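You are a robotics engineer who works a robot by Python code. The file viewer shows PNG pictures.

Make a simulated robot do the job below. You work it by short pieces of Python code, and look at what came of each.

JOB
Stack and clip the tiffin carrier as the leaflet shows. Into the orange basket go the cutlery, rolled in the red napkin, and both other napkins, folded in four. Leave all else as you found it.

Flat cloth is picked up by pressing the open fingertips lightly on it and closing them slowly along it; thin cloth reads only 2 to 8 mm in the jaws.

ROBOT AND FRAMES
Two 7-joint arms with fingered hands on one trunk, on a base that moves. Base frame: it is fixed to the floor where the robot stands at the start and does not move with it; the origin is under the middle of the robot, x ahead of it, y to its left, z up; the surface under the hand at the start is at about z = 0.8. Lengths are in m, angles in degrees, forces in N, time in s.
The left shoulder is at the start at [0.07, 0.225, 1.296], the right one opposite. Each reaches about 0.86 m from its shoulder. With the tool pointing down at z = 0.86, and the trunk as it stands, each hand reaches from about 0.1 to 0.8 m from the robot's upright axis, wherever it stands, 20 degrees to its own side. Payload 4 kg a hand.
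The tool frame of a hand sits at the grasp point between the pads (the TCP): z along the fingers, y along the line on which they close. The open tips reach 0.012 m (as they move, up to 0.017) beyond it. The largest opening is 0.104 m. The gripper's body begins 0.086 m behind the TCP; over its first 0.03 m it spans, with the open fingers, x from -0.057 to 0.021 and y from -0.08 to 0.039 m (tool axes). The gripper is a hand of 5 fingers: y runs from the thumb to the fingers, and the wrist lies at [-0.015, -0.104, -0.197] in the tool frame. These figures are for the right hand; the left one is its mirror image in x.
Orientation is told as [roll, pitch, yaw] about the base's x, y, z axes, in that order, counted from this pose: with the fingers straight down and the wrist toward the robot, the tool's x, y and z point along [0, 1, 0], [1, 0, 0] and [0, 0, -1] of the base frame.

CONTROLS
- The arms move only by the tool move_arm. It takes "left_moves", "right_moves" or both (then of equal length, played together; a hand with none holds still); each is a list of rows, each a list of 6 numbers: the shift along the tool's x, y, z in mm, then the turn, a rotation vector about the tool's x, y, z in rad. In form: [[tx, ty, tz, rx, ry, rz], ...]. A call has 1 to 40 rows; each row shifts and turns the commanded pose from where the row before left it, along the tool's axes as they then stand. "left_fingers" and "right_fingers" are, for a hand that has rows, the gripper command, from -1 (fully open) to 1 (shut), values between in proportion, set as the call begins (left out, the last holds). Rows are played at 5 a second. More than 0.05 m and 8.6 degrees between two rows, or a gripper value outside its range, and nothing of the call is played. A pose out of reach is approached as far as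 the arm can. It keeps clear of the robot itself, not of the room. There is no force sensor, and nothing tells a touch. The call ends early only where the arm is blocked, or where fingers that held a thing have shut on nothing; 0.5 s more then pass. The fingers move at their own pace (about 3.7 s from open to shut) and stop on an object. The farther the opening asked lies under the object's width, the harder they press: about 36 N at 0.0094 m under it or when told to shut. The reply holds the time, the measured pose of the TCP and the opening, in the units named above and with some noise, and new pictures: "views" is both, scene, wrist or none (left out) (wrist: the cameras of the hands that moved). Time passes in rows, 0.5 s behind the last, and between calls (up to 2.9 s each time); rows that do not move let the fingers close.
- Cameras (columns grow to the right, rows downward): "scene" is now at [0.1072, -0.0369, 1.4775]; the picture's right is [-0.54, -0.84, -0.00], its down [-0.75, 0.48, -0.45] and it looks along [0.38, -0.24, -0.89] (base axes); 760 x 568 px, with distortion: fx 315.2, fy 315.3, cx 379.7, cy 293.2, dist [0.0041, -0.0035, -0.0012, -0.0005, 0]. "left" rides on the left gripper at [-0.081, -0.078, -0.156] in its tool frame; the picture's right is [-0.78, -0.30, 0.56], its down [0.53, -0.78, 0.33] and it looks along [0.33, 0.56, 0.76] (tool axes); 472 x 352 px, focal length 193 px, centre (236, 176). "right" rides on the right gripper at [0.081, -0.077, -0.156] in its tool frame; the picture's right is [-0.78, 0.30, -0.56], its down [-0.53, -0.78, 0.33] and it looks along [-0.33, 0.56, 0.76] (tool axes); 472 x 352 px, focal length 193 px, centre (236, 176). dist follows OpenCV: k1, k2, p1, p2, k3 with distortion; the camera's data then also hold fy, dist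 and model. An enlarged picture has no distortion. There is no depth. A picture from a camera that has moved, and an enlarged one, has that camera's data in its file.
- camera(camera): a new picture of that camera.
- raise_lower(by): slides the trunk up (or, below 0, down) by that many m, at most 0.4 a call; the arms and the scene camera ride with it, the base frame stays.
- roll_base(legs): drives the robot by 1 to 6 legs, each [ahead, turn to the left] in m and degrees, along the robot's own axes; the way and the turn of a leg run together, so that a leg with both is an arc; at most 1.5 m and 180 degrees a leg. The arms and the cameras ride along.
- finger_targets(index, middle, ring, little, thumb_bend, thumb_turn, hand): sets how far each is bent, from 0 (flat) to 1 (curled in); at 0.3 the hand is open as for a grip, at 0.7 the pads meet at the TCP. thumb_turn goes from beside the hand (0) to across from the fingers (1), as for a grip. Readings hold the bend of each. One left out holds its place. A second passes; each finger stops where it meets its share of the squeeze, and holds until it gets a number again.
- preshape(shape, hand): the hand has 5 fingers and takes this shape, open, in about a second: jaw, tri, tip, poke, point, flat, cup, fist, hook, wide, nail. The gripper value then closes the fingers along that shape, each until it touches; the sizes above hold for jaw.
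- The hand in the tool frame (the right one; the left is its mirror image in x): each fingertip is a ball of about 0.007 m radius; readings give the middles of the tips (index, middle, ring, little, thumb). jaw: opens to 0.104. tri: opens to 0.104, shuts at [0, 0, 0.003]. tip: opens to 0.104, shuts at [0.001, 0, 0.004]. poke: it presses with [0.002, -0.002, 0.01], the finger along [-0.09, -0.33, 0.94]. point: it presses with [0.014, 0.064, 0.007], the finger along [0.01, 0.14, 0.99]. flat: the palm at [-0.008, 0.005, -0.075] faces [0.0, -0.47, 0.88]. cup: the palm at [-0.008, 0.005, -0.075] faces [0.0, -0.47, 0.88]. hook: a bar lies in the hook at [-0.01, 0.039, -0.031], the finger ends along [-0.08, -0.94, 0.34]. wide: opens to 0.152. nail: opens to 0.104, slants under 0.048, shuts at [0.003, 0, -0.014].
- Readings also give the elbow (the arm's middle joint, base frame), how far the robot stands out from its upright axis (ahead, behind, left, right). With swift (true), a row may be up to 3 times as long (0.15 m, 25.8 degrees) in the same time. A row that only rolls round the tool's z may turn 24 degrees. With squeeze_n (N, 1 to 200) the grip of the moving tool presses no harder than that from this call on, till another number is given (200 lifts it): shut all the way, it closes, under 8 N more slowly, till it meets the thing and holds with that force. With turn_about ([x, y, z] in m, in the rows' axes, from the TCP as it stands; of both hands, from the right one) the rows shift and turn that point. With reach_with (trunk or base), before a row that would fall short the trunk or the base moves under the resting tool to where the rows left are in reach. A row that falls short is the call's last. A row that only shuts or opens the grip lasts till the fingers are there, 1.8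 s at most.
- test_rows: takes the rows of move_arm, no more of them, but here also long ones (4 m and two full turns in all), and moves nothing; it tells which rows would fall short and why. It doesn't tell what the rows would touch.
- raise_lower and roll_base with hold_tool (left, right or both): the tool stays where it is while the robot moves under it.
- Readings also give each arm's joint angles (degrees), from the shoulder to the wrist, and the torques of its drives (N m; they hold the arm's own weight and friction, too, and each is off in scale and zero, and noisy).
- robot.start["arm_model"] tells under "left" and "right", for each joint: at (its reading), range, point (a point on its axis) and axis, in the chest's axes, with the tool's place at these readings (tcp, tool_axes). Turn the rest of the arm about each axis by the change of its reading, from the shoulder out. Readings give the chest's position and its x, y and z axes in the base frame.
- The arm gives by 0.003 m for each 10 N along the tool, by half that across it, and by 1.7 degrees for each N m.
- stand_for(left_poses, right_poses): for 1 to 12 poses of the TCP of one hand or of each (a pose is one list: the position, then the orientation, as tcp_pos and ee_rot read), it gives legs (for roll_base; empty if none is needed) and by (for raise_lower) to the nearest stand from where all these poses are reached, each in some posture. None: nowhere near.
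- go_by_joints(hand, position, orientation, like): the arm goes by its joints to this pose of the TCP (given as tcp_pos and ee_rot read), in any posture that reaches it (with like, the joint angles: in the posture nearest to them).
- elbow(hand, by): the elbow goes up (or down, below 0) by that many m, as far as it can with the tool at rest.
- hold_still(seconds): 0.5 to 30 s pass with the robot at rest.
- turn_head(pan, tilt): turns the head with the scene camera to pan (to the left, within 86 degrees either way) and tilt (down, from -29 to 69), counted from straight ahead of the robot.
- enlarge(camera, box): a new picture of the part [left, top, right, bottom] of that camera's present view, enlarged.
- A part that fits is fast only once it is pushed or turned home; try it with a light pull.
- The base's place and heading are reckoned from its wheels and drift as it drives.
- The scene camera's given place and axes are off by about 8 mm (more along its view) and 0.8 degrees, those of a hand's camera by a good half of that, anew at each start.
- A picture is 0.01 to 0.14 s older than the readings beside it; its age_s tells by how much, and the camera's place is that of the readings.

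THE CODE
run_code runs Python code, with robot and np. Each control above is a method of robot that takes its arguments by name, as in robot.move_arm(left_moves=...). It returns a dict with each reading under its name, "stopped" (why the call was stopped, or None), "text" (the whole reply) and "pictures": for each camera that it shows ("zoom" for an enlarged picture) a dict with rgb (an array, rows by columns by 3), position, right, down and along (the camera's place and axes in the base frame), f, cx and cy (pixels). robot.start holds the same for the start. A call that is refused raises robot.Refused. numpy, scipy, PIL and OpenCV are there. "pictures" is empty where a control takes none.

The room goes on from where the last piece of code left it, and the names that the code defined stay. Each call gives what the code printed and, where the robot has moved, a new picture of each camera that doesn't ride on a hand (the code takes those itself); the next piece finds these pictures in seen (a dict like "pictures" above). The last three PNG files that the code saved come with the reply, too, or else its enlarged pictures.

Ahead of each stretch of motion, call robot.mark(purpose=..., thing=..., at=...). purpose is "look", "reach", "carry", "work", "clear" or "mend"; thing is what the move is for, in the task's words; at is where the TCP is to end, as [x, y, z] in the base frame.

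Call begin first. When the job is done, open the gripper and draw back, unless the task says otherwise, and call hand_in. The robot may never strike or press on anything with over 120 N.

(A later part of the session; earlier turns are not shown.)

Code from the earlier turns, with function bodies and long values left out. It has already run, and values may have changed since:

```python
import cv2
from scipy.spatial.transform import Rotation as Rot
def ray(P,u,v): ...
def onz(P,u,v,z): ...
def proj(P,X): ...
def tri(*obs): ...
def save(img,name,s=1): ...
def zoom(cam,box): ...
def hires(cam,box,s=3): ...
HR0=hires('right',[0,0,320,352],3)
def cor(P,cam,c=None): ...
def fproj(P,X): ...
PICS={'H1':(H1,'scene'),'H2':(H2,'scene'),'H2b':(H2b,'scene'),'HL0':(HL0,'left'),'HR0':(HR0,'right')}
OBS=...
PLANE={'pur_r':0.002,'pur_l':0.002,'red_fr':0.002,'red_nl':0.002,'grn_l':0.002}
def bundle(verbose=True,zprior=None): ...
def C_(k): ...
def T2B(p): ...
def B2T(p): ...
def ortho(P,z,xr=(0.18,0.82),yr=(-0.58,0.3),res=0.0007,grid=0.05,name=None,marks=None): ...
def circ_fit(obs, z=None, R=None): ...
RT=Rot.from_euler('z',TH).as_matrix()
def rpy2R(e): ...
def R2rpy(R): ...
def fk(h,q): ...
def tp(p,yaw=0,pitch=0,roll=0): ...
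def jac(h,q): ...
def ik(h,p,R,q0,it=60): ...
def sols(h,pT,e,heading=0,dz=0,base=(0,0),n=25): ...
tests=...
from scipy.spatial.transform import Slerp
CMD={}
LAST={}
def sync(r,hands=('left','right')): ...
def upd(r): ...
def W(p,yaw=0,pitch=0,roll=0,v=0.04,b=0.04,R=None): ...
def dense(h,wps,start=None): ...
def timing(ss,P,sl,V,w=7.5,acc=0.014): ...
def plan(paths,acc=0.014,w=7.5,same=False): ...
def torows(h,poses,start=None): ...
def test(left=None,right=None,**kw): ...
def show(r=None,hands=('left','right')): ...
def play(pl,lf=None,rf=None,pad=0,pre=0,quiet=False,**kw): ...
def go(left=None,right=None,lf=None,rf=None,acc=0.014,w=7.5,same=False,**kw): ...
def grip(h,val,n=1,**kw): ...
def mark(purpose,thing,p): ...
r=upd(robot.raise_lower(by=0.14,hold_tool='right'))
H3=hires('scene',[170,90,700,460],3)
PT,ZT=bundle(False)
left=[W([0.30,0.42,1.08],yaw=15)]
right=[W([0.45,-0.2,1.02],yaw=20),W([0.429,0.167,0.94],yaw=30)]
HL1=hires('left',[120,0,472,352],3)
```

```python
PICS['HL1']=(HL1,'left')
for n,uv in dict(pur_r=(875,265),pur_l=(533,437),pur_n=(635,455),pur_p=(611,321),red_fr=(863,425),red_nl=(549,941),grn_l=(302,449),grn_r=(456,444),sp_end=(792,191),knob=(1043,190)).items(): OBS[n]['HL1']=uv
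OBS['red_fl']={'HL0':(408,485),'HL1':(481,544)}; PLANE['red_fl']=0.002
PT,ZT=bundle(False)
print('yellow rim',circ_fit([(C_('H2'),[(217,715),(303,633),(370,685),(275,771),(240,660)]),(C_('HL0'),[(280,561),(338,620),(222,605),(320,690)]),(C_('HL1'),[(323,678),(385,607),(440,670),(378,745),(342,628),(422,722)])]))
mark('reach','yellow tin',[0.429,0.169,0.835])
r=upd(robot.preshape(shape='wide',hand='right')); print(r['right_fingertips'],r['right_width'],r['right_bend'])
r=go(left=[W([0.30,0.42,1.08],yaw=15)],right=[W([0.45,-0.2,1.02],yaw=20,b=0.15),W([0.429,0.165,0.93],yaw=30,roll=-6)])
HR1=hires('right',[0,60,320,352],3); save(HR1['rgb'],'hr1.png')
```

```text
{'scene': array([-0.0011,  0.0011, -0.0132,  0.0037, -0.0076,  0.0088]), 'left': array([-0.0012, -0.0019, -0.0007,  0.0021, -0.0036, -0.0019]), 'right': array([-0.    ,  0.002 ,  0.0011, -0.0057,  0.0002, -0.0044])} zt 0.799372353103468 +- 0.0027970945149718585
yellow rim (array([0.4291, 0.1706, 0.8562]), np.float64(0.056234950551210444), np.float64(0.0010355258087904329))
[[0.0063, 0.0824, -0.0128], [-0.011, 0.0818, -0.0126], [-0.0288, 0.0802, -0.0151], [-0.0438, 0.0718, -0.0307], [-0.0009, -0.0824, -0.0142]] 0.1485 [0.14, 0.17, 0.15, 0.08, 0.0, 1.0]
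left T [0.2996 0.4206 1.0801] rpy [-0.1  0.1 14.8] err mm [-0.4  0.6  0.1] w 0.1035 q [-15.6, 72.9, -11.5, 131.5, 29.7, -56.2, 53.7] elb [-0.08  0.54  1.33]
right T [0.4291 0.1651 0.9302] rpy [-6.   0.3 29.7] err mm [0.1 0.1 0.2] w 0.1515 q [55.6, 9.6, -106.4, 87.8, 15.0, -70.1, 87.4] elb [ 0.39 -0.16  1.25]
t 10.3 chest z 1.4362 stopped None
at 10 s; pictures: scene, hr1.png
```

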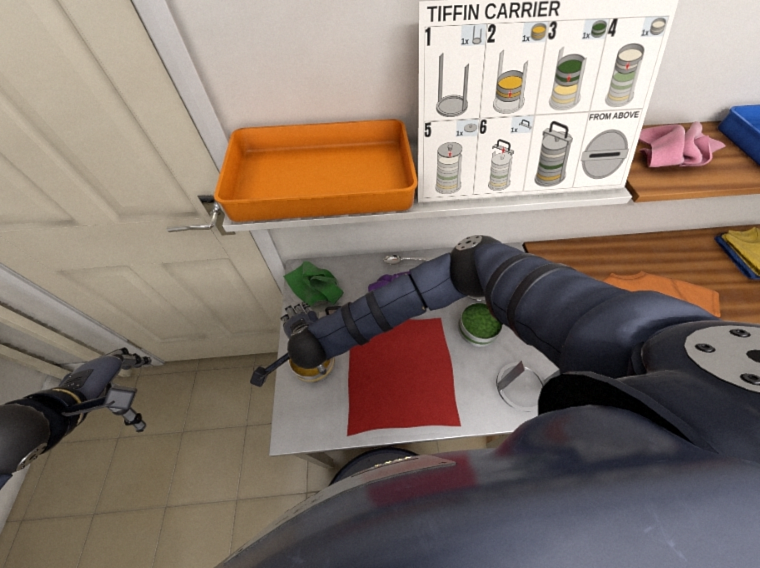

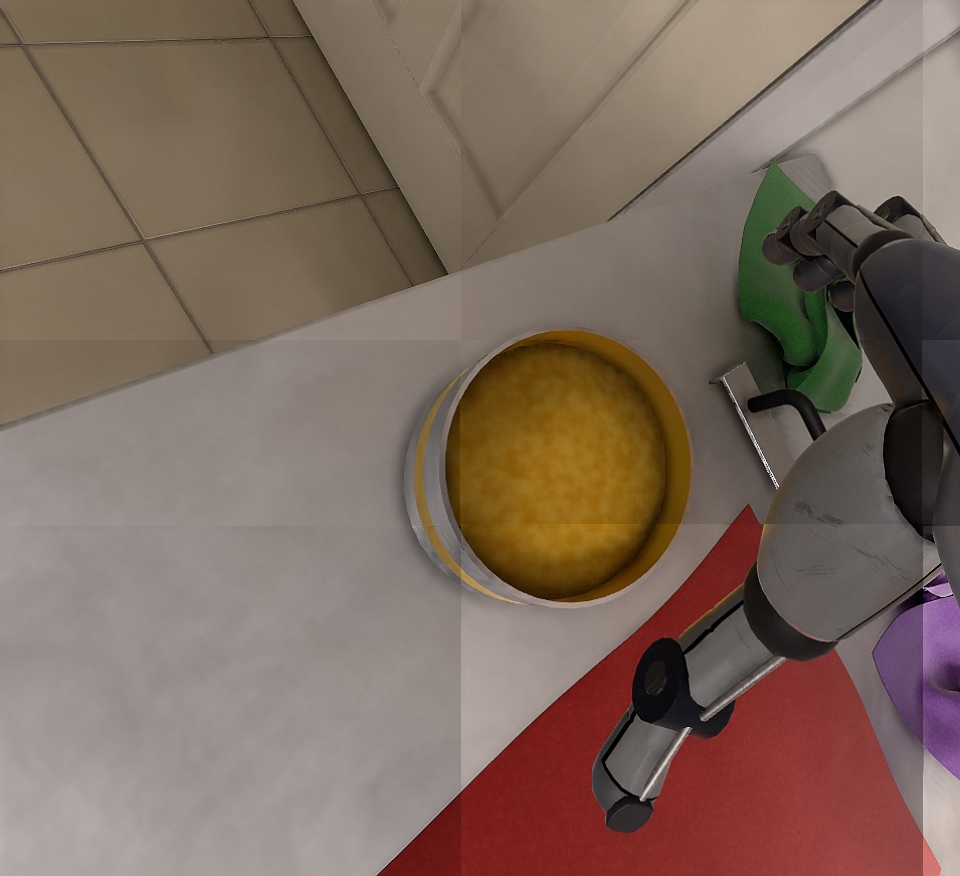

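```python
PICS['HR1']=(HR1,'right')
for n,uv in dict(grn_l=(774,160),red_fl=(749,503),pur_l=(872,654)).items(): OBS[n]['HR1']=uv
PT,ZT=bundle(True)
c,rad,e=circ_fit([(C_('H2'),[(217,715),(303,633),(370,685),(275,771),(240,660)]),(C_('HL0'),[(280,561),(338,620),(222,605),(320,690)]),(C_('HL1'),[(323,678),(385,607),(440,670),(378,745),(342,628),(422,722)]),(C_('HR1'),[(440,465),(570,328),(692,465),(565,607),(478,365),(655,563)])])
print(c,rad,e)
def draw(P,items,name,s=1,crop=None):
    im=P['rgb'].copy()
    if s!=1: im=cv2.resize(im,None,fx=s,fy=s,interpolation=cv2.INTER_CUBIC)
    for pts,col in items:
        uv=np.array([fproj(P,X) for X in pts]); uv=(uv+0.5)*s-0.5
        if len(uv)==1: cv2.drawMarker(im,tuple(int(x) for x in uv[0]),col,cv2.MARKER_CROSS,14,1)
        else: cv2.polylines(im,[np.round(uv*16).astype(np.int32)],False,col,1,cv2.LINE_AA,4)
    if crop: im=im[int(crop[1]*s):int(crop[3]*s),int(crop[0]*s):int(crop[2]*s)]
    save(im,name)
def ring(c,r,z=None):
    a=np.linspace(0,2*np.pi,90); return [T2B([c[0]+r*np.cos(t),c[1]+r*np.sin(t),c[2] if z is None else z]) for t in a]
draw(C_('HR1'),[(ring(c,rad),(0,255,255)),(ring(c,rad,ZT),(255,0,255))],'d.png',2,(350,280,760,660))
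```

```text
pur_r [ 0.5623 -0.4151  0.8031] H2:0.9 HL0:0.4 HR0:0.7 H1:0.4 H3:1.1 HL1:1.1
pur_l [ 0.6002 -0.1524  0.806 ] H2:0.9 HL0:1.8 HR0:0.4 H1:2.0 HL1:1.6 HR1:131.2
pur_n [ 0.5338 -0.2099  0.8026] H2:1.4 HL0:0.5 HR0:0.1 H1:0.7 HL1:0.8
pur_p [ 0.6286 -0.2553  0.8457] H2:1.3 HL0:2.0 HR0:0.8 H1:0.9 HL1:0.4
red_fr [ 0.4614 -0.3334  0.803 ] H2:0.8 HL0:0.2 HR0:0.7 H1:0.1 H3:0.8 HL1:0.1
red_nl [0.2497 0.0236 0.8039] H2:1.1 HL0:0.4 H3:0.7 HL1:1.1
grn_l [0.7778 0.077  0.8031] H2:0.5 HL0:0.6 H1:1.1 H3:0.2 HL1:0.7 HR1:1.7
grn_r [ 0.6463 -0.0885  0.8054] H2:1.0 HL0:0.3 H1:1.4 HL1:0.4
sp_end [ 0.6616 -0.4251  0.8065] H2:0.2 HL0:0.2 HR0:0.3 H1:0.4 H3:0.3 HL1:0.5
knob [ 0.5291 -0.4871  0.826 ] H2:0.4 HR0:1.9 H1:1.7 H3:0.6 HL1:1.2
fork_end [ 0.3144 -0.59    0.8126] H2:1.2 HR0:1.4 H1:1.2 H3:0.8
upR_base_far [ 0.1983 -0.5008  0.8067] H2:0.3 HR0:0.3 H1:0.5
upL_top_far [ 0.2329 -0.3851  0.9794] H2:0.5 H1:0.9 H3:0.6
upR_top_far [ 0.1978 -0.5021  0.9784] H2:0.8 H1:0.9 H3:0.2
upL_top_near [ 0.2118 -0.3751  0.9867] H2:0.7 H1:0.4 H3:1.1
upR_top_near [ 0.1781 -0.4922  0.9844] H2:0.6 H1:0.7 H3:0.6
leaf_bl [ 0.5411 -0.2553  1.2032] H2:0.7 H1:1.4 H3:0.6
leaf_br [ 0.4338 -0.6653  1.1995] H2:0.5 H1:1.7 H3:0.6
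shelf_r [ 0.407  -0.6592  1.1983] H2:0.2 H1:0.8 H3:0.5
shelf_l [0.6242 0.1169 1.1951] H2b:0.4 H1:0.4 H3:0.3
red_nr [ 0.1733 -0.2469  0.8034] H2:0.2 H3:0.2
red_fl [ 0.5392 -0.0619  0.8019] HL0:1.5 HL1:1.2 HR1:2.5
{'scene': array([-0.0009,  0.0012, -0.0136,  0.0024, -0.009 ,  0.0084]), 'left': array([-0.0023, -0.001 , -0.0018,  0.0002, -0.0045, -0.0013]), 'right': array([ 0.0008,  0.0034,  0.0017, -0.0007, -0.008 , -0.0034])} zt 0.8013626722713094 +- 0.0016635753914835266
[0.4285 0.1737 0.854 ] 0.05644140585774136 0.002181259138819766
at 10 s; pictures: d.png
```

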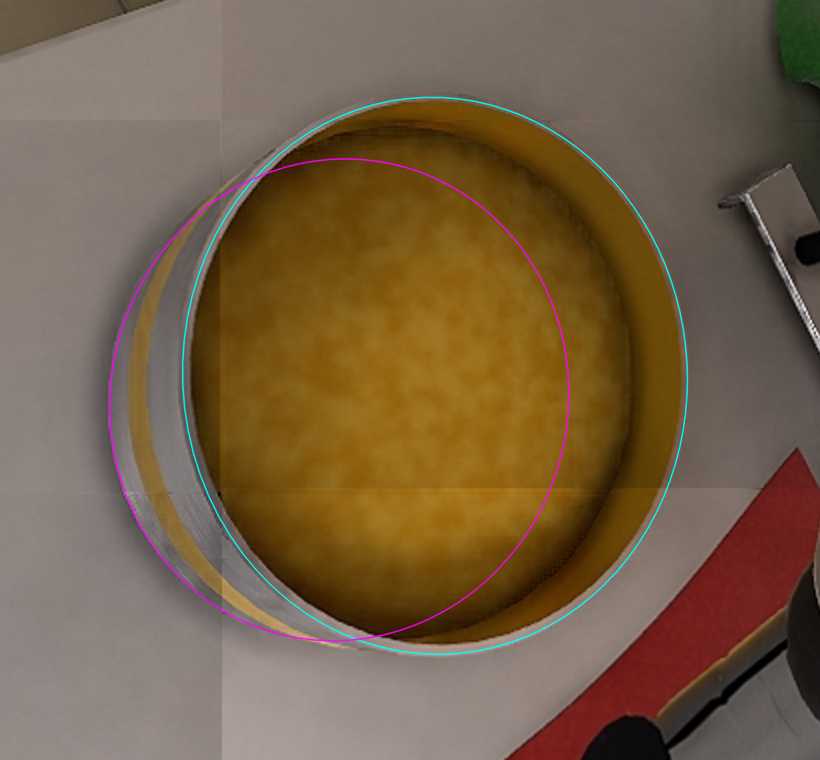

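```python
del OBS['pur_l']['HR1']; OBS['pur_n']['HR1']=(872,654)
PT,ZT=bundle(False)
c,rad,e=circ_fit([(C_('H2'),[(217,715),(303,633),(370,685),(275,771),(240,660)]),(C_('HL0'),[(280,561),(338,620),(222,605),(320,690)]),(C_('HL1'),[(323,678),(385,607),(440,670),(378,745),(342,628),(422,722)]),(C_('HR1'),[(440,465),(570,328),(692,465),(565,607),(478,365),(655,563)])])
print(c,rad,e)
def wide(o): return 1-2*o/0.152
def jaw(o): return 1-2*o/0.104
gy=np.array([c[0]-0.5*0.005,c[1]+0.866*0.005,0.835])
r=go(right=[W(gy+[0,0,0.05],yaw=30,roll=-6),W(gy,yaw=30,roll=-6,v=0.025)])
r=grip('right',wide(0.098),squeeze_n=18)
print(r['right_fingertips'],r['right_bend'])
HR2=hires('right',[80,60,400,352],3); save(HR2['rgb'],'hr2.png')
```

```text
{'scene': array([-0.0017,  0.0009, -0.0135,  0.0035, -0.0078,  0.0088]), 'left': array([-0.0016, -0.0017, -0.0003,  0.0024, -0.0041, -0.0016]), 'right': array([ 0.0002,  0.0018,  0.0018, -0.0053, -0.0012, -0.0045])} zt 0.7987647899385399 +- 0.0015407329598544422
[0.4304 0.1734 0.8529] 0.0566554709355628 0.001534720005982905
right T [0.4285 0.1779 0.8353] rpy [-6.   0.2 29.7] err mm [0.6 0.1 0.3] w 0.1515 q [47.1, 1.5, -109.7, 65.2, 9.1, -57.0, 90.4] elb [ 0.35 -0.13  1.21]
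t 11.9 chest z 1.4361 stopped None
right T [0.4252 0.1784 0.8401] rpy [-5.9  1.2 29.7] err mm [-2.8  0.7  5.1] w 0.1003 q [47.6, 1.6, -109.3, 66.0, 10.9, -57.5, 89.2] elb [ 0.36 -0.13  1.21]
t 13.6 chest z 1.4362 stopped None
[[0.0059, 0.0455, 0.0056], [-0.0113, 0.0526, 0.0044], [-0.0279, 0.0568, 0.0002], [-0.0432, 0.0549, -0.0187], [-0.0028, -0.0612, 0.0007]] [0.37, 0.35, 0.32, 0.33, 0.33, 0.98]
at 14 s; pictures: scene, hr2.png
```

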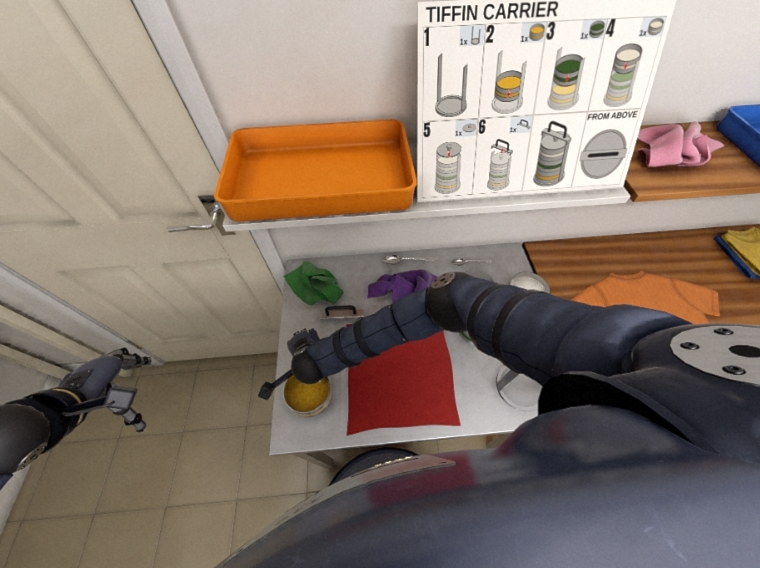

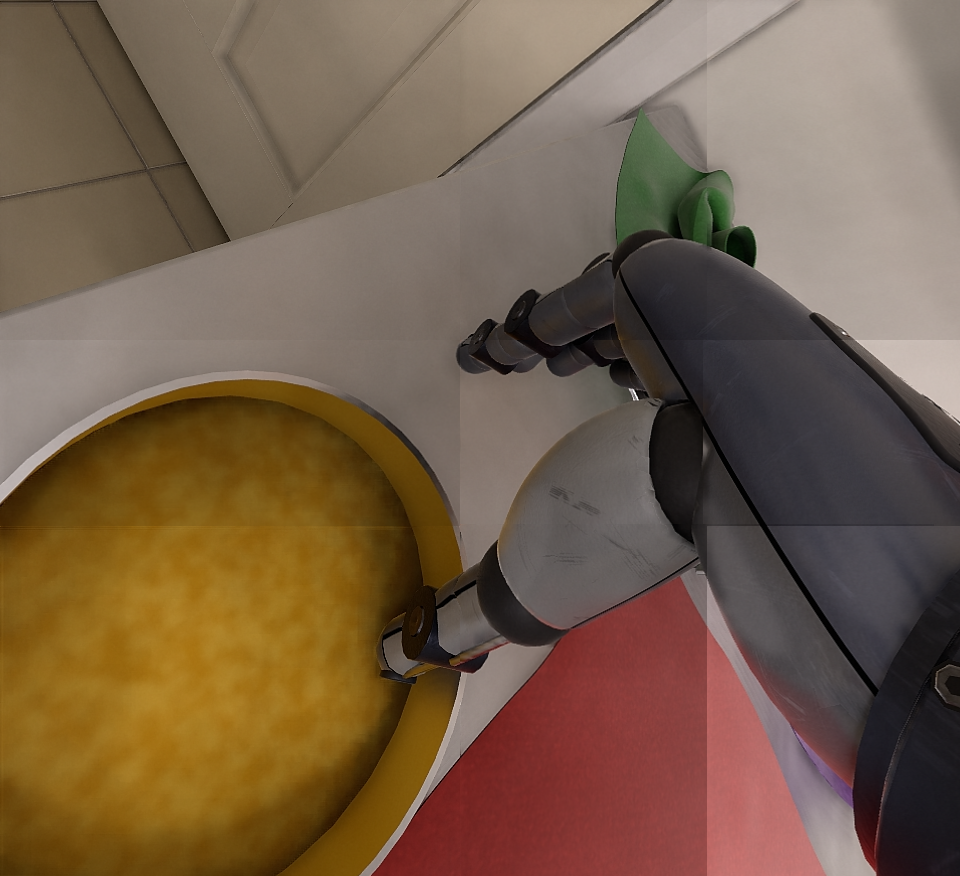

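```python
HR2f=hires('right',[0,100,320,352],3)
Zy=zoom('scene',[250,300,380,430])
Lp=robot.camera(camera='left')['pictures']['left']
PICS['HR2f']=(HR2f,'right')
draw(C_('HR2f'),[(ring(c,rad),(0,255,255)),(ring(c,rad,ZT),(255,0,255))],'d.png')
draw(cor(Zy,'scene'),[(ring(c,rad),(0,255,255)),(ring(c,rad,ZT),(255,0,255))],'d2.png')
save(Lp['rgb'],'l.png',2)
print(LAST['right_joint torques'])
```

```text
[11.49, -0.47, 3.31, -1.28, -0.65, -0.11, -0.15]
at 14 s; pictures: d.png, d2.png, l.png
```

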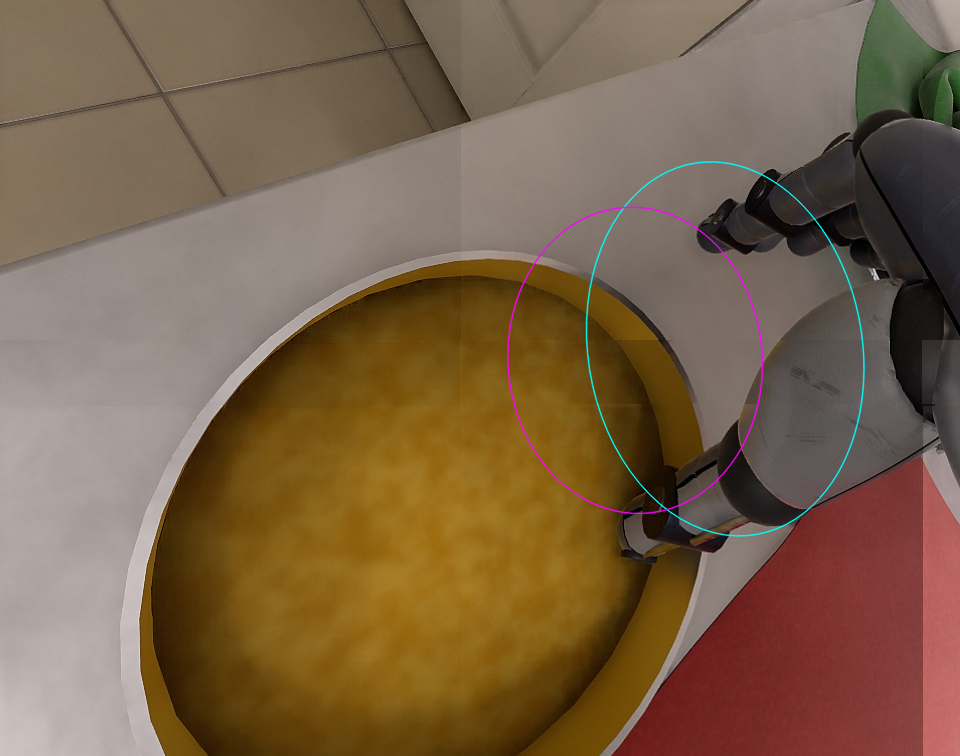

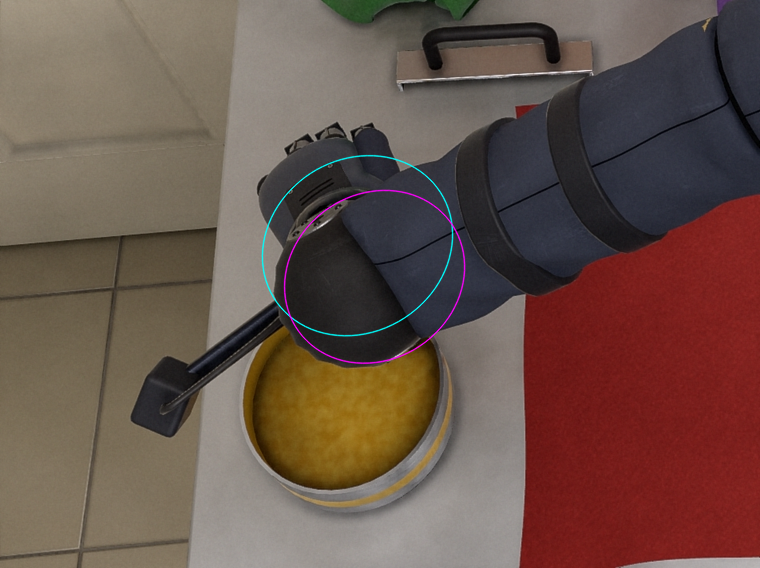

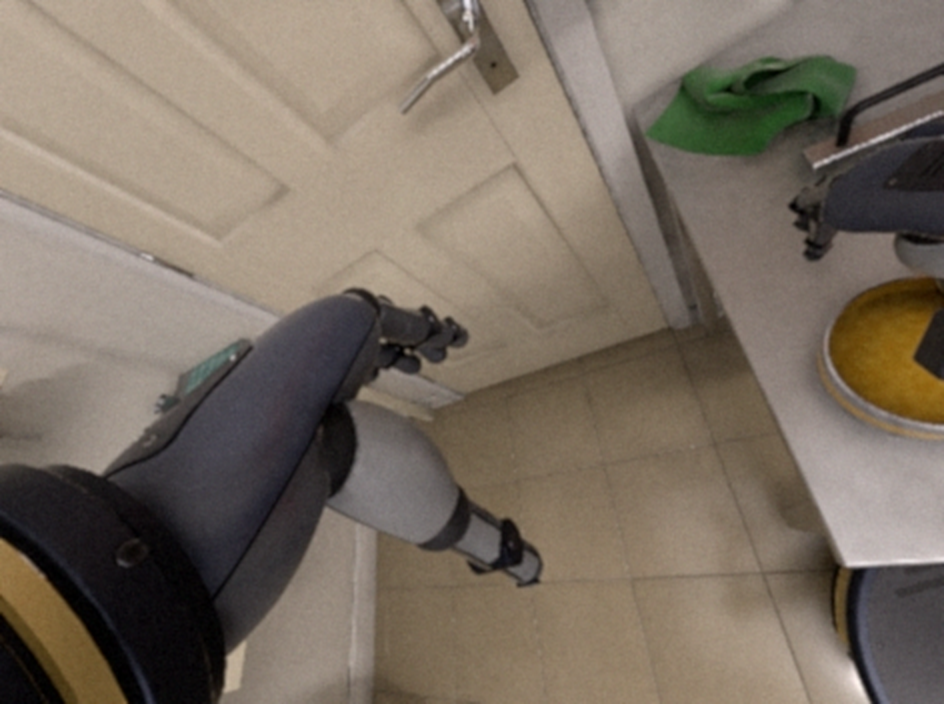

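```python
Zyc=cor(Zy,'scene')
c2,rad2,e=circ_fit([(C_('HR2f'),[(121,650),(490,250),(705,480),(260,345),(640,300),(665,680),(160,490)]),(Zyc,[(238,400),(330,495),(445,395),(265,460),(420,455)])])
print(c2,rad2,e)
def tool(h,r=None):
    r=r or LAST; return np.array(r[h+'_tcp_pos']),rpy2R(r[h+'_ee_rot'])
def tips(h,r=None):
    r=r or LAST; p,R=tool(h,r); return [p+R@np.array(t) for t in r[h+'_fingertips']]
def ball(P,X,rr=0.007):
    d=X-P['position']; d/=np.linalg.norm(d); a=np.cross(d,P['right']); a/=np.linalg.norm(a); b=np.cross(d,a)
    return [X+rr*(a*np.cos(t)+b*np.sin(t)) for t in np.linspace(0,2*np.pi,40)]
for t in tips('right'): print(B2T(t), np.linalg.norm(B2T(t)[:2]-c2[:2]))
Z=cor(zoom('right',[150,150,330,320]),'right')
draw(Z,[(ball(Z,t),(0,255,0)) for t in tips('right')]+[(ring(c2,rad2),(0,255,255)),(ring(c2,rad2-0.002,0.838),(255,0,255))],'d.png',2)
Z=cor(zoom('left',[370,60,472,230]),'left')
draw(Z,[(ball(Z,t),(0,255,0)) for t in tips('right')]+[(ring(c2,rad2),(0,255,255))],'d2.png',2)
```

```text
[0.3464 0.1792 0.8485] 0.05928115497623867 0.0029104204157628655
[0.462  0.2055 0.833 ] 0.11854255564134172
[0.4766 0.1943 0.8358] 0.131093916454407
[0.4883 0.1825 0.8416] 0.1419800260669135
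[0.4936 0.1702 0.862 ] 0.1475140755520905
[0.3734 0.1456 0.841 ] 0.04311337752241239
at 14 s; pictures: d.png, d2.png
```

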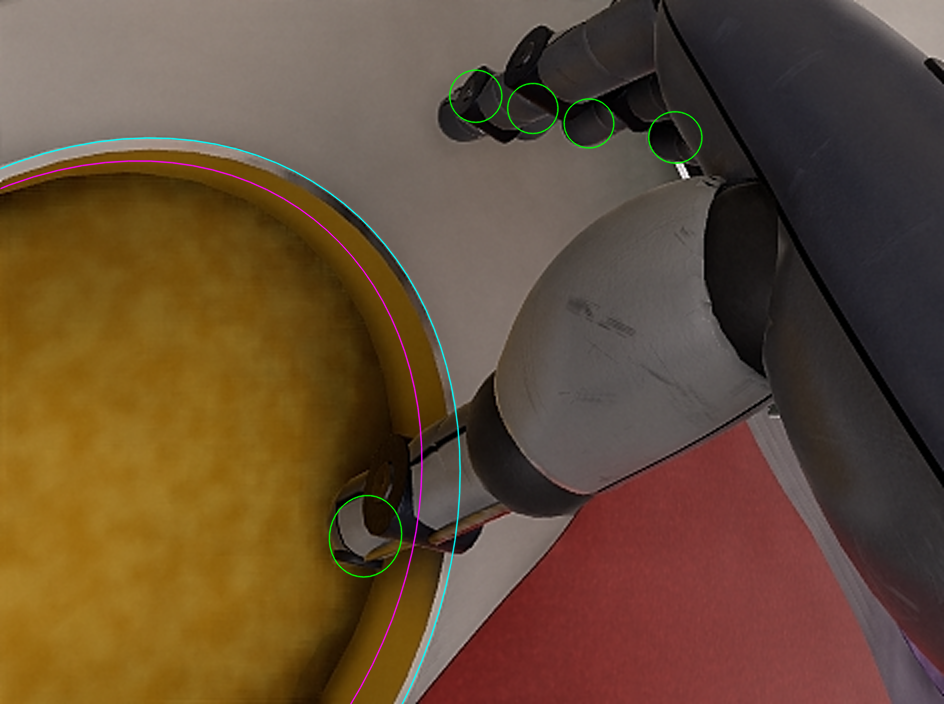

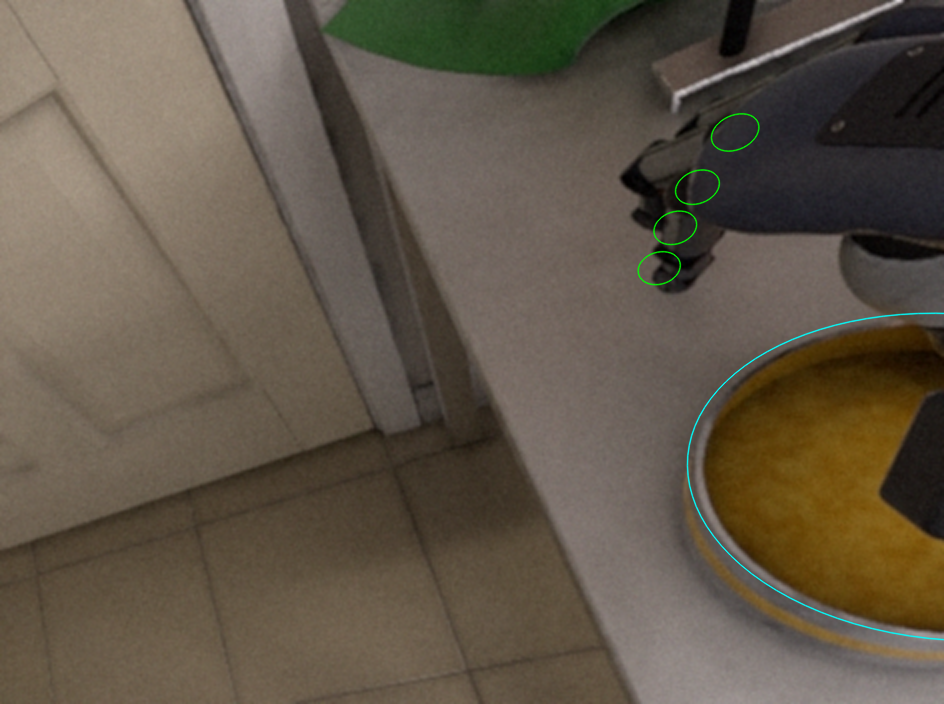

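```python
p0=np.array(robot.start['right_tcp_pos']);Rr0=rpy2R(robot.start['right_ee_rot'])
def ortho_tool(P,p,R,x=0.0,yr=(-0.13,0.12),zr=(-0.16,0.03),res=0.0003,name=None):
    ys=np.arange(yr[0],yr[1],res); zs=np.arange(zr[0],zr[1],res)
    Z,Y=np.meshgrid(zs,ys,indexing='ij')
    pts=np.stack([np.full_like(Y,x),Y,Z],-1)@R.T+p-P['position']
    zc=np.maximum(pts@P['along'],1e-3)
    u=P['cx']+P['f']*(pts@P['right'])/zc; v=P['cy']+P['f']*(pts@P['down'])/zc
    im=cv2.remap(P['rgb'],u.astype(np.float32),v.astype(np.float32),cv2.INTER_LINEAR); ov=im.copy()
    for y in np.arange(-0.12,0.12,0.02):
        c_=int((y-yr[0])/res); cv2.line(ov,(c_,0),(c_,2000),(0,255,255),1); cv2.putText(ov,f'{y:.2f}',(c_+2,12),0,0.4,(255,255,0),1); cv2.putText(im,f'{y:.2f}',(c_+2,12),0,0.4,(255,255,0),1)
    for z in np.arange(-0.16,0.03,0.02):
        r_=int((z-zr[0])/res); cv2.line(ov,(0,r_),(2000,r_),(0,255,255),1); cv2.putText(ov,f'{z:.2f}',(2,r_-2),0,0.4,(255,255,0),1); cv2.putText(im,f'{z:.2f}',(2,r_-2),0,0.4,(255,255,0),1)
    im=cv2.addWeighted(im,0.7,ov,0.3,0)
    if name: save(im,name)
    return im
ortho_tool(C_('H2'),p0,Rr0,0.003,name='a.png')
ortho_tool(C_('HR0'),p0,Rr0,0.003,name='b.png')
pw=T2B([0.4291,0.1651,0.9302]);Rw=RT@rpy2R([-6,0.3,29.7])
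ortho_tool(C_('HR1'),pw,Rw,0.003,name='c.png');
```

```text
at 14 s; pictures: a.png, b.png, c.png
```

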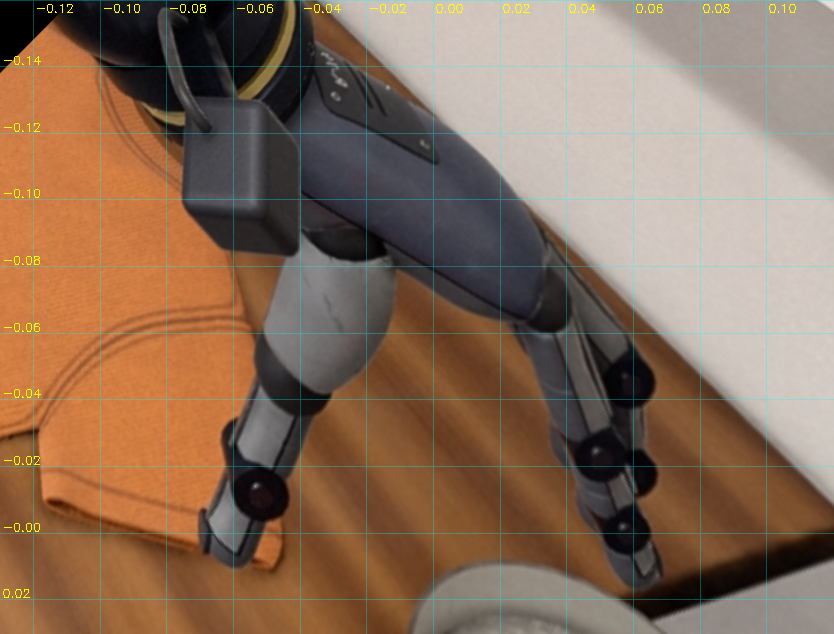

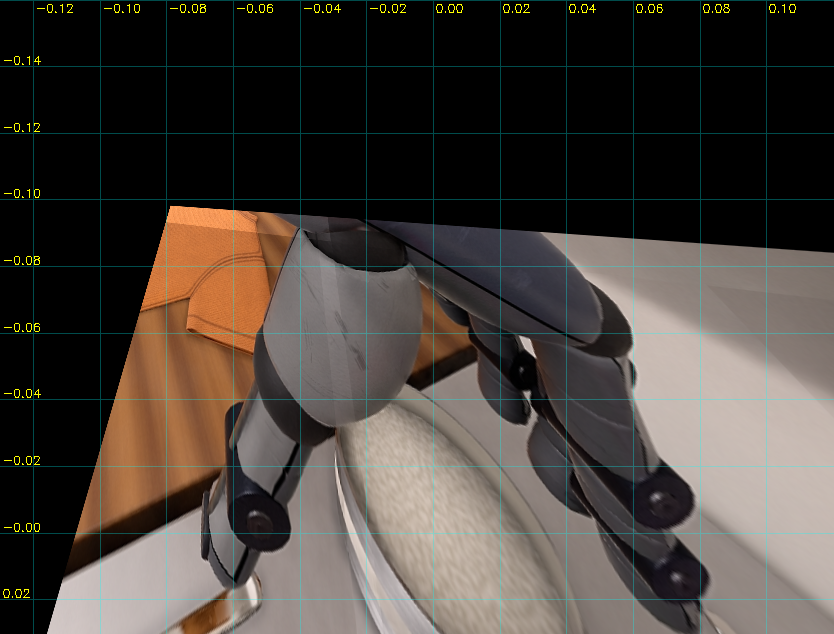

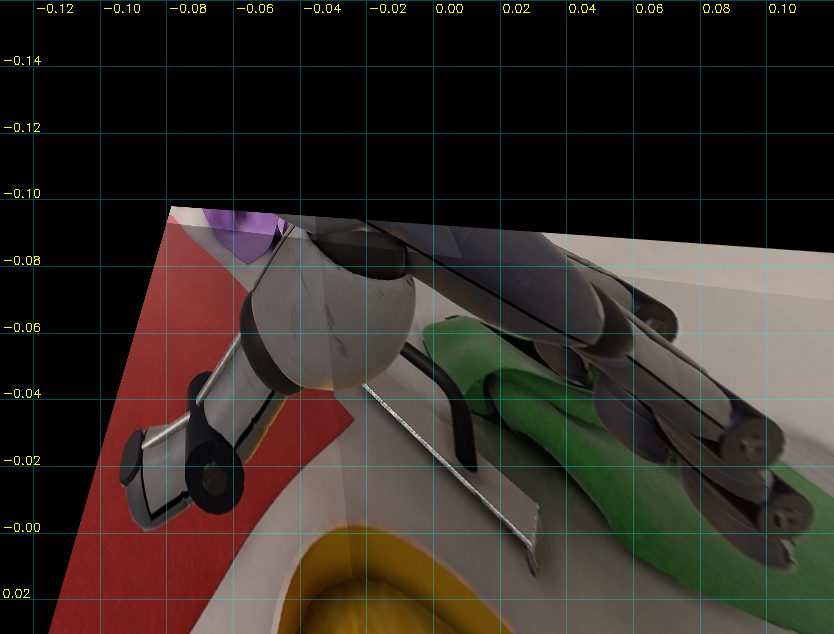

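```python
c2,rad2,e=circ_fit([(C_('HR2f'),[(121,650),(490,250),(705,480),(260,345),(640,300),(665,680),(160,490)])],R=0.0566)
print(c2,e)
def toolxy(yaw): 
    a=np.radians(yaw); return np.array([-np.sin(a),np.cos(a),0]),np.array([np.cos(a),np.sin(a),0])
ex,ey=toolxy(35)
g=np.array([c2[0],c2[1],0])+0.003*ex-0.008*ey
path=[W([0.426,0.178,0.885],yaw=30,roll=-6,v=0.02,b=0.015),W(g+[0,0,0.90],yaw=35,roll=-4)]
test(right=path+[W(g+[0,0,0.84],yaw=35,roll=-4)])
mark('mend','yellow tin',g+[0,0,0.90])
r=go(right=path)
r=upd(robot.finger_targets(index=0.14,middle=0.15,ring=0.14,little=0.1,thumb_bend=0.3,thumb_turn=0.97,hand='right'))
print(r['right_fingertips'],r['right_bend'],r['right_shape'])
HR3=hires('right',[40,80,352,352],3); PICS['HR3']=(HR3,'right')
draw(C_('HR3'),[(ring(c2,0.0566),(0,255,255)),(ring(c2,0.0566,ZT),(255,0,255))],'d.png')
```

```text
[0.3445 0.1817 0.8554] 0.0023220272602079706
9 rows: every row is in reach
right fingertips at the last pose, as now bent (base frame): [[0.412, 0.104, 0.833], [0.425, 0.091, 0.837], [0.435, 0.077, 0.842], [0.438, 0.064, 0.861], [0.319, 0.062, 0.838]]
right T [0.3365 0.1794 0.9001] rpy [-4.   0.1 34.9] err mm [ 0.2 -0.2  0.1] w 0.0975 q [48.8, 5.4, -111.4, 90.2, 6.9, -72.6, 92.6] elb [ 0.37 -0.15  1.21]
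t 15.7 chest z 1.4364 stopped None
[[0.0078, 0.0695, -0.0029], [-0.0109, 0.0805, -0.0018], [-0.0305, 0.0816, -0.0104], [-0.0487, 0.0673, -0.0264], [0.0048, -0.0594, 0.0017]] [0.21, 0.17, 0.14, 0.16, 0.33, 0.95] fingers
at 17 s; pictures: scene, d.png
```

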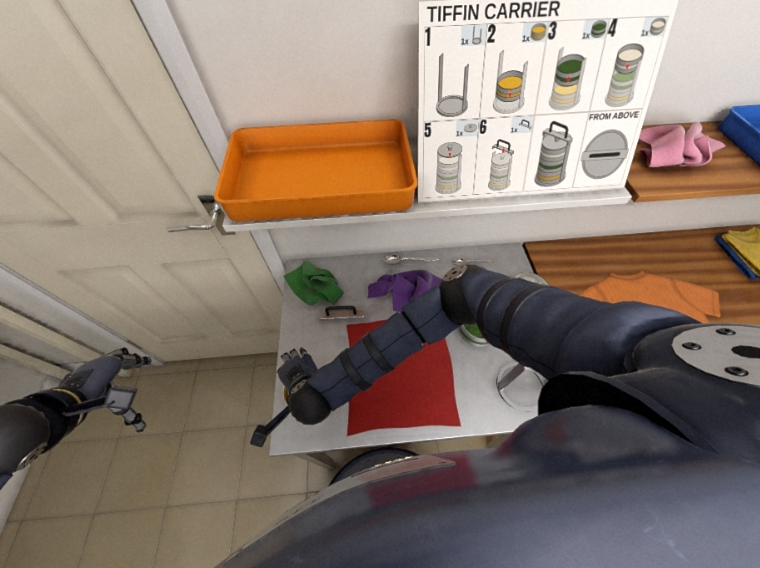

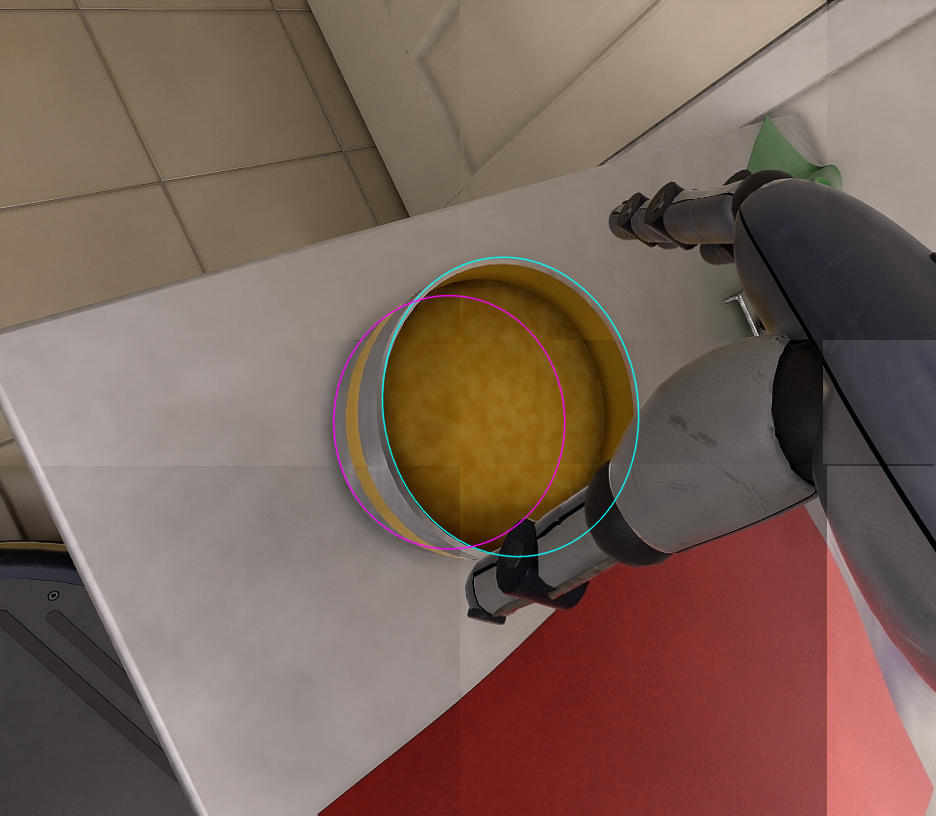

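```python
rr=robot.camera(camera='right'); print(rr.keys()); print(rr.get('right_fingertips'),rr.get('right_bend'))
def totool(P,p,R,uv,x):
    o,d=ray(P,*uv); o=R.T@(o-p); d=R.T@d; return o+d*(x-o[0])/d[0]
Z=cor(zoom('right',[220,115,330,197]),'right'); pp,RR=tool('right')
save(Z['rgb'],'a.png',2)
save(HR1['rgb'][150:350,730:960],'b.png',4)
save(HR0['rgb'][390:590,690:920],'c.png',4)
```

```text
dict_keys(['stopped', 'text', 'taken', 'pictures'])
None None
at 17 s; pictures: a.png, b.png, c.png
```

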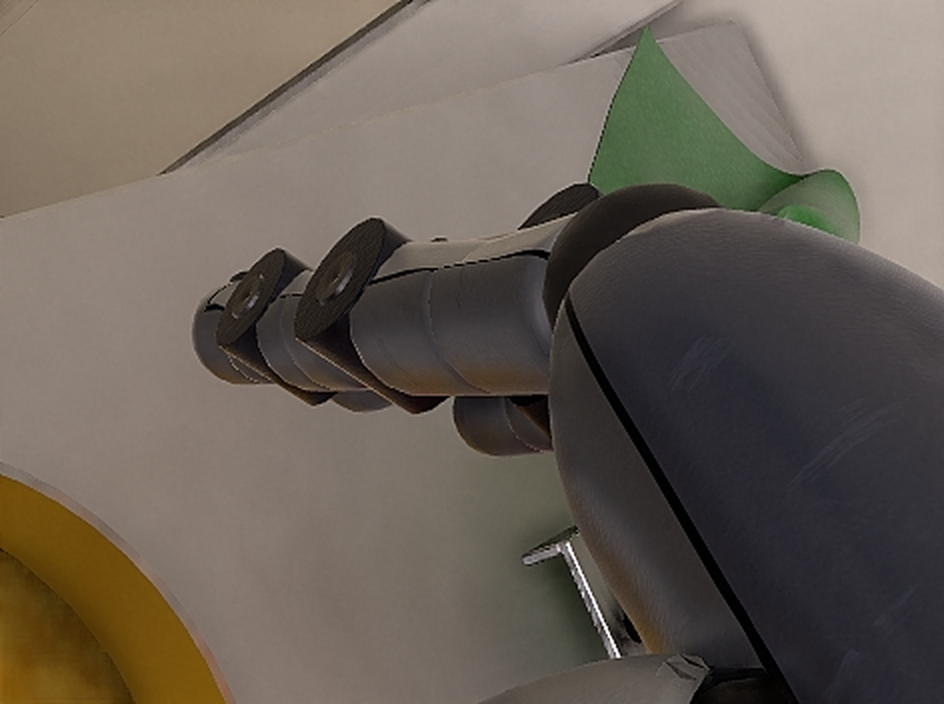

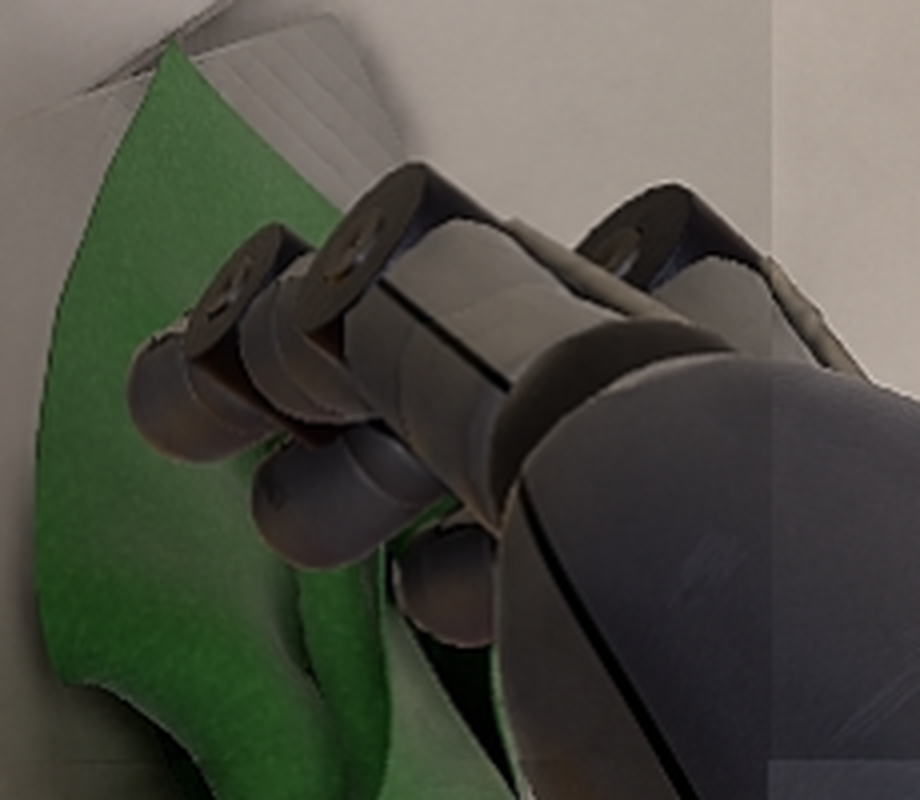

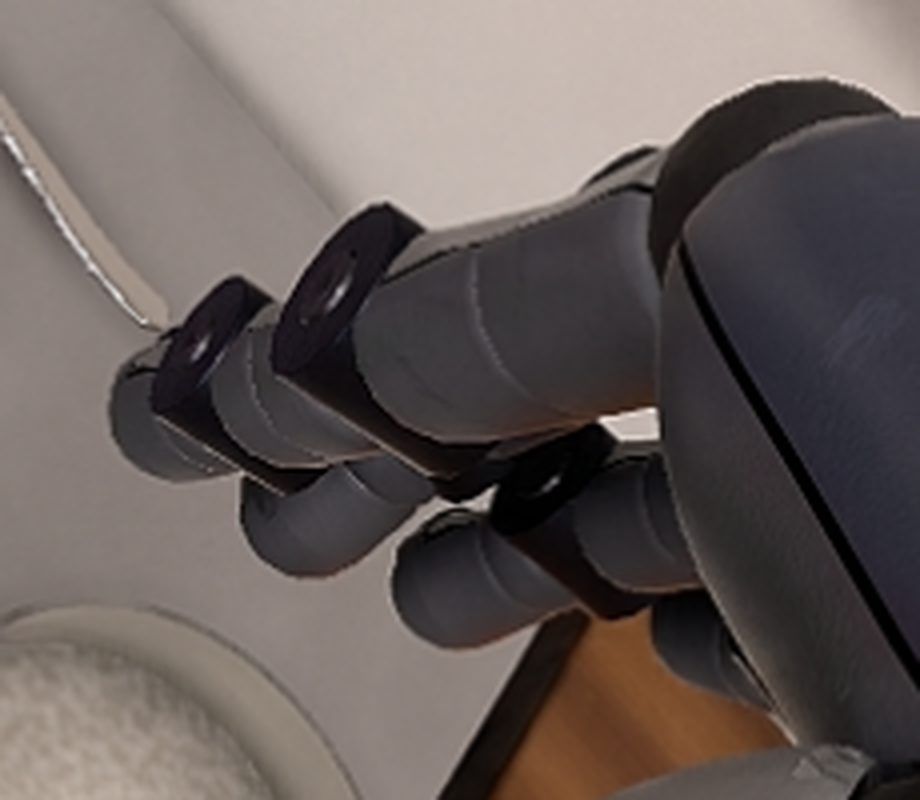

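```python
for nm,P,p,R,pts,tip in (('now',Z,pp,RR,[(335/2,278/2),(249/2,298/2)],(0.008,(212/2,345/2))),('wide',C_('HR1'),pw,Rw,[(730+362/4,150+245/4),(730+230/4,150+292/4)],(0.0063,(730+185/4,150+400/4))),('jaw',C_('HR0'),p0,Rr0,[(690+330/4,390+290/4),(690+200/4,390+345/4)],(0.006,(690+170/4,390+418/4)))):
    a=totool(P,p,R,pts[0],0.0185); b=totool(P,p,R,pts[1],0.0155); t=totool(P,p,R,tip[1],tip[0])
    print(nm,a,b,t,np.degrees(np.arctan2(*(b-a)[1:])),np.degrees(np.arctan2(*(t-b)[1:])),np.linalg.norm(b-a),np.linalg.norm(t-b))
c2,rad2,e=circ_fit([(C_('HR3'),[(381,400),(503,259),(410,303),(580,290),(628,365),(420,505),(470,548)])],R=0.0566)
print(c2,e)
print(circ_fit([(C_('HR3'),[(381,400),(503,259),(410,303),(580,290),(628,365),(420,505),(470,548)])],z=0.853,R=0.0566))
```

```text
now [ 0.0185  0.0475 -0.0384] [ 0.0155  0.0623 -0.0132] [0.008  0.0727 0.0091] 30.417980091549733 25.170976962926318 0.02939742659352882 0.025728284499349736
wide [ 0.0185  0.0607 -0.0525] [ 0.0155  0.0755 -0.0292] [ 0.0063  0.0825 -0.0101] 32.34635640391906 20.171177307471723 0.027759613852457357 0.02230874291233023
jaw [ 0.0185  0.0389 -0.0384] [ 0.0155  0.0488 -0.0139] [0.006  0.0579 0.007 ] 22.052318916733014 23.483262231623257 0.026536538022028884 0.024709467634478014
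[0.3448 0.1816 0.8531] 0.0007202492467817886
(array([0.3449, 0.1816, 0.853 ]), np.float64(0.0566), np.float64(0.0006842930797959709))
at 17 s; pictures: none, as the robot has not moved
```

```python
g=np.array([c2[0],c2[1],0])-0.001*ex-0.009*ey
r=go(right=[W(g+[0,0,0.872],yaw=35,roll=-4,v=0.025)])
print(r['right_fingertips'],r['right_bend'],r['right_shape'])
```

```text
right T [0.3383 0.1753 0.8724] rpy [-4.   0.2 34.9] err mm [ 0.3 -0.3  0.4] w 0.1258 q [46.3, 5.1, -112.0, 85.3, 4.6, -68.8, 93.1] elb [ 0.36 -0.15  1.2 ]
t 18.0 chest z 1.4363 stopped None
[[0.0091, 0.0806, -0.0086], [-0.0117, 0.0842, -0.0034], [-0.0305, 0.0816, -0.0104], [-0.0494, 0.0716, -0.0296], [0.0048, -0.0594, 0.0017]] [0.15, 0.15, 0.14, 0.1, 0.33, 0.95] fingers
at 18 s; pictures: scene
```

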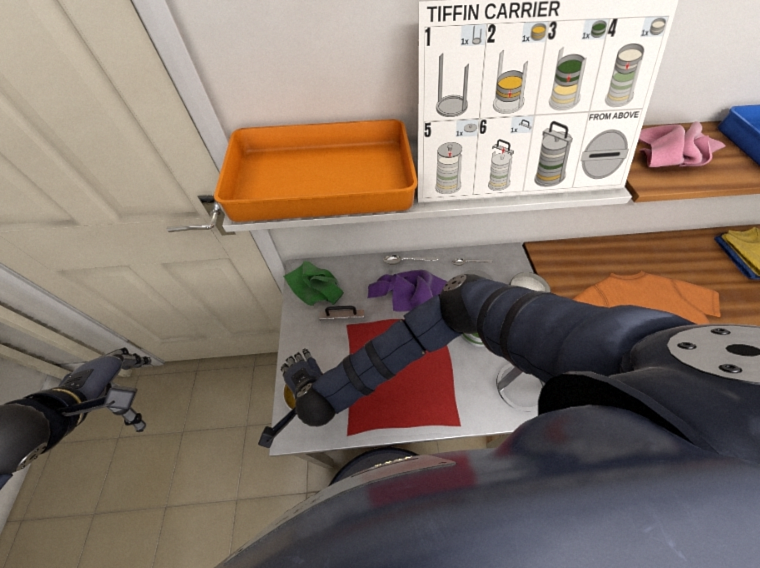

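```python
mark('mend','yellow tin',g+[0,0,0.841])
r=go(right=[W(g+[0,0,0.841],yaw=35,roll=-4,v=0.02)])
print(r['right_fingertips'],r['right_bend'],r['right_joint torques'])
r=upd(robot.finger_targets(index=0.32,middle=0.32,hand='right')); show(r,['right'])
print(r['right_fingertips'],r['right_bend'],r['right_joint torques'])
HR4=hires('right',[80,100,392,352],3); PICS['HR4']=(HR4,'right')
draw(C_('HR4'),[(ring(c2,0.0566),(0,255,255)),(ring(c2,0.0566,ZT),(255,0,255))],'d.png')
```

```text
right T [0.3373 0.1757 0.8414] rpy [-3.9  0.3 34.9] err mm [-0.8  0.1  0.4] w 0.126 q [44.1, 3.2, -113.7, 78.6, 2.9, -64.5, 95.0] elb [ 0.34 -0.14  1.19]
t 19.1 chest z 1.4357 stopped None
[[0.0091, 0.0806, -0.0086], [-0.0117, 0.0842, -0.0034], [-0.0305, 0.0816, -0.0104], [-0.0494, 0.0716, -0.0296], [0.0048, -0.0594, 0.0017]] [0.15, 0.15, 0.14, 0.1, 0.33, 0.96] [11.97, -3.9, 4.74, 2.92, -0.64, -0.19, -0.06]
right T [0.3376 0.1756 0.8422] rpy [-3.9 -0.1 34.9] err mm [-0.4 -0.   1.2] w 0.1202 q [44.1, 3.3, -113.7, 78.7, 2.4, -64.6, 95.3] elb [ 0.34 -0.14  1.19]
t 20.4 chest z 1.4357 stopped None
[[0.0059, 0.0726, -0.0041], [-0.0113, 0.0647, 0.0049], [-0.0305, 0.0816, -0.0104], [-0.0494, 0.0716, -0.0296], [0.0045, -0.0632, 0.0003]] [0.2, 0.26, 0.14, 0.1, 0.21, 0.96] [10.46, -3.02, 4.22, 1.54, -0.43, -0.2, -0.15]
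at 20 s; pictures: scene, d.png
```

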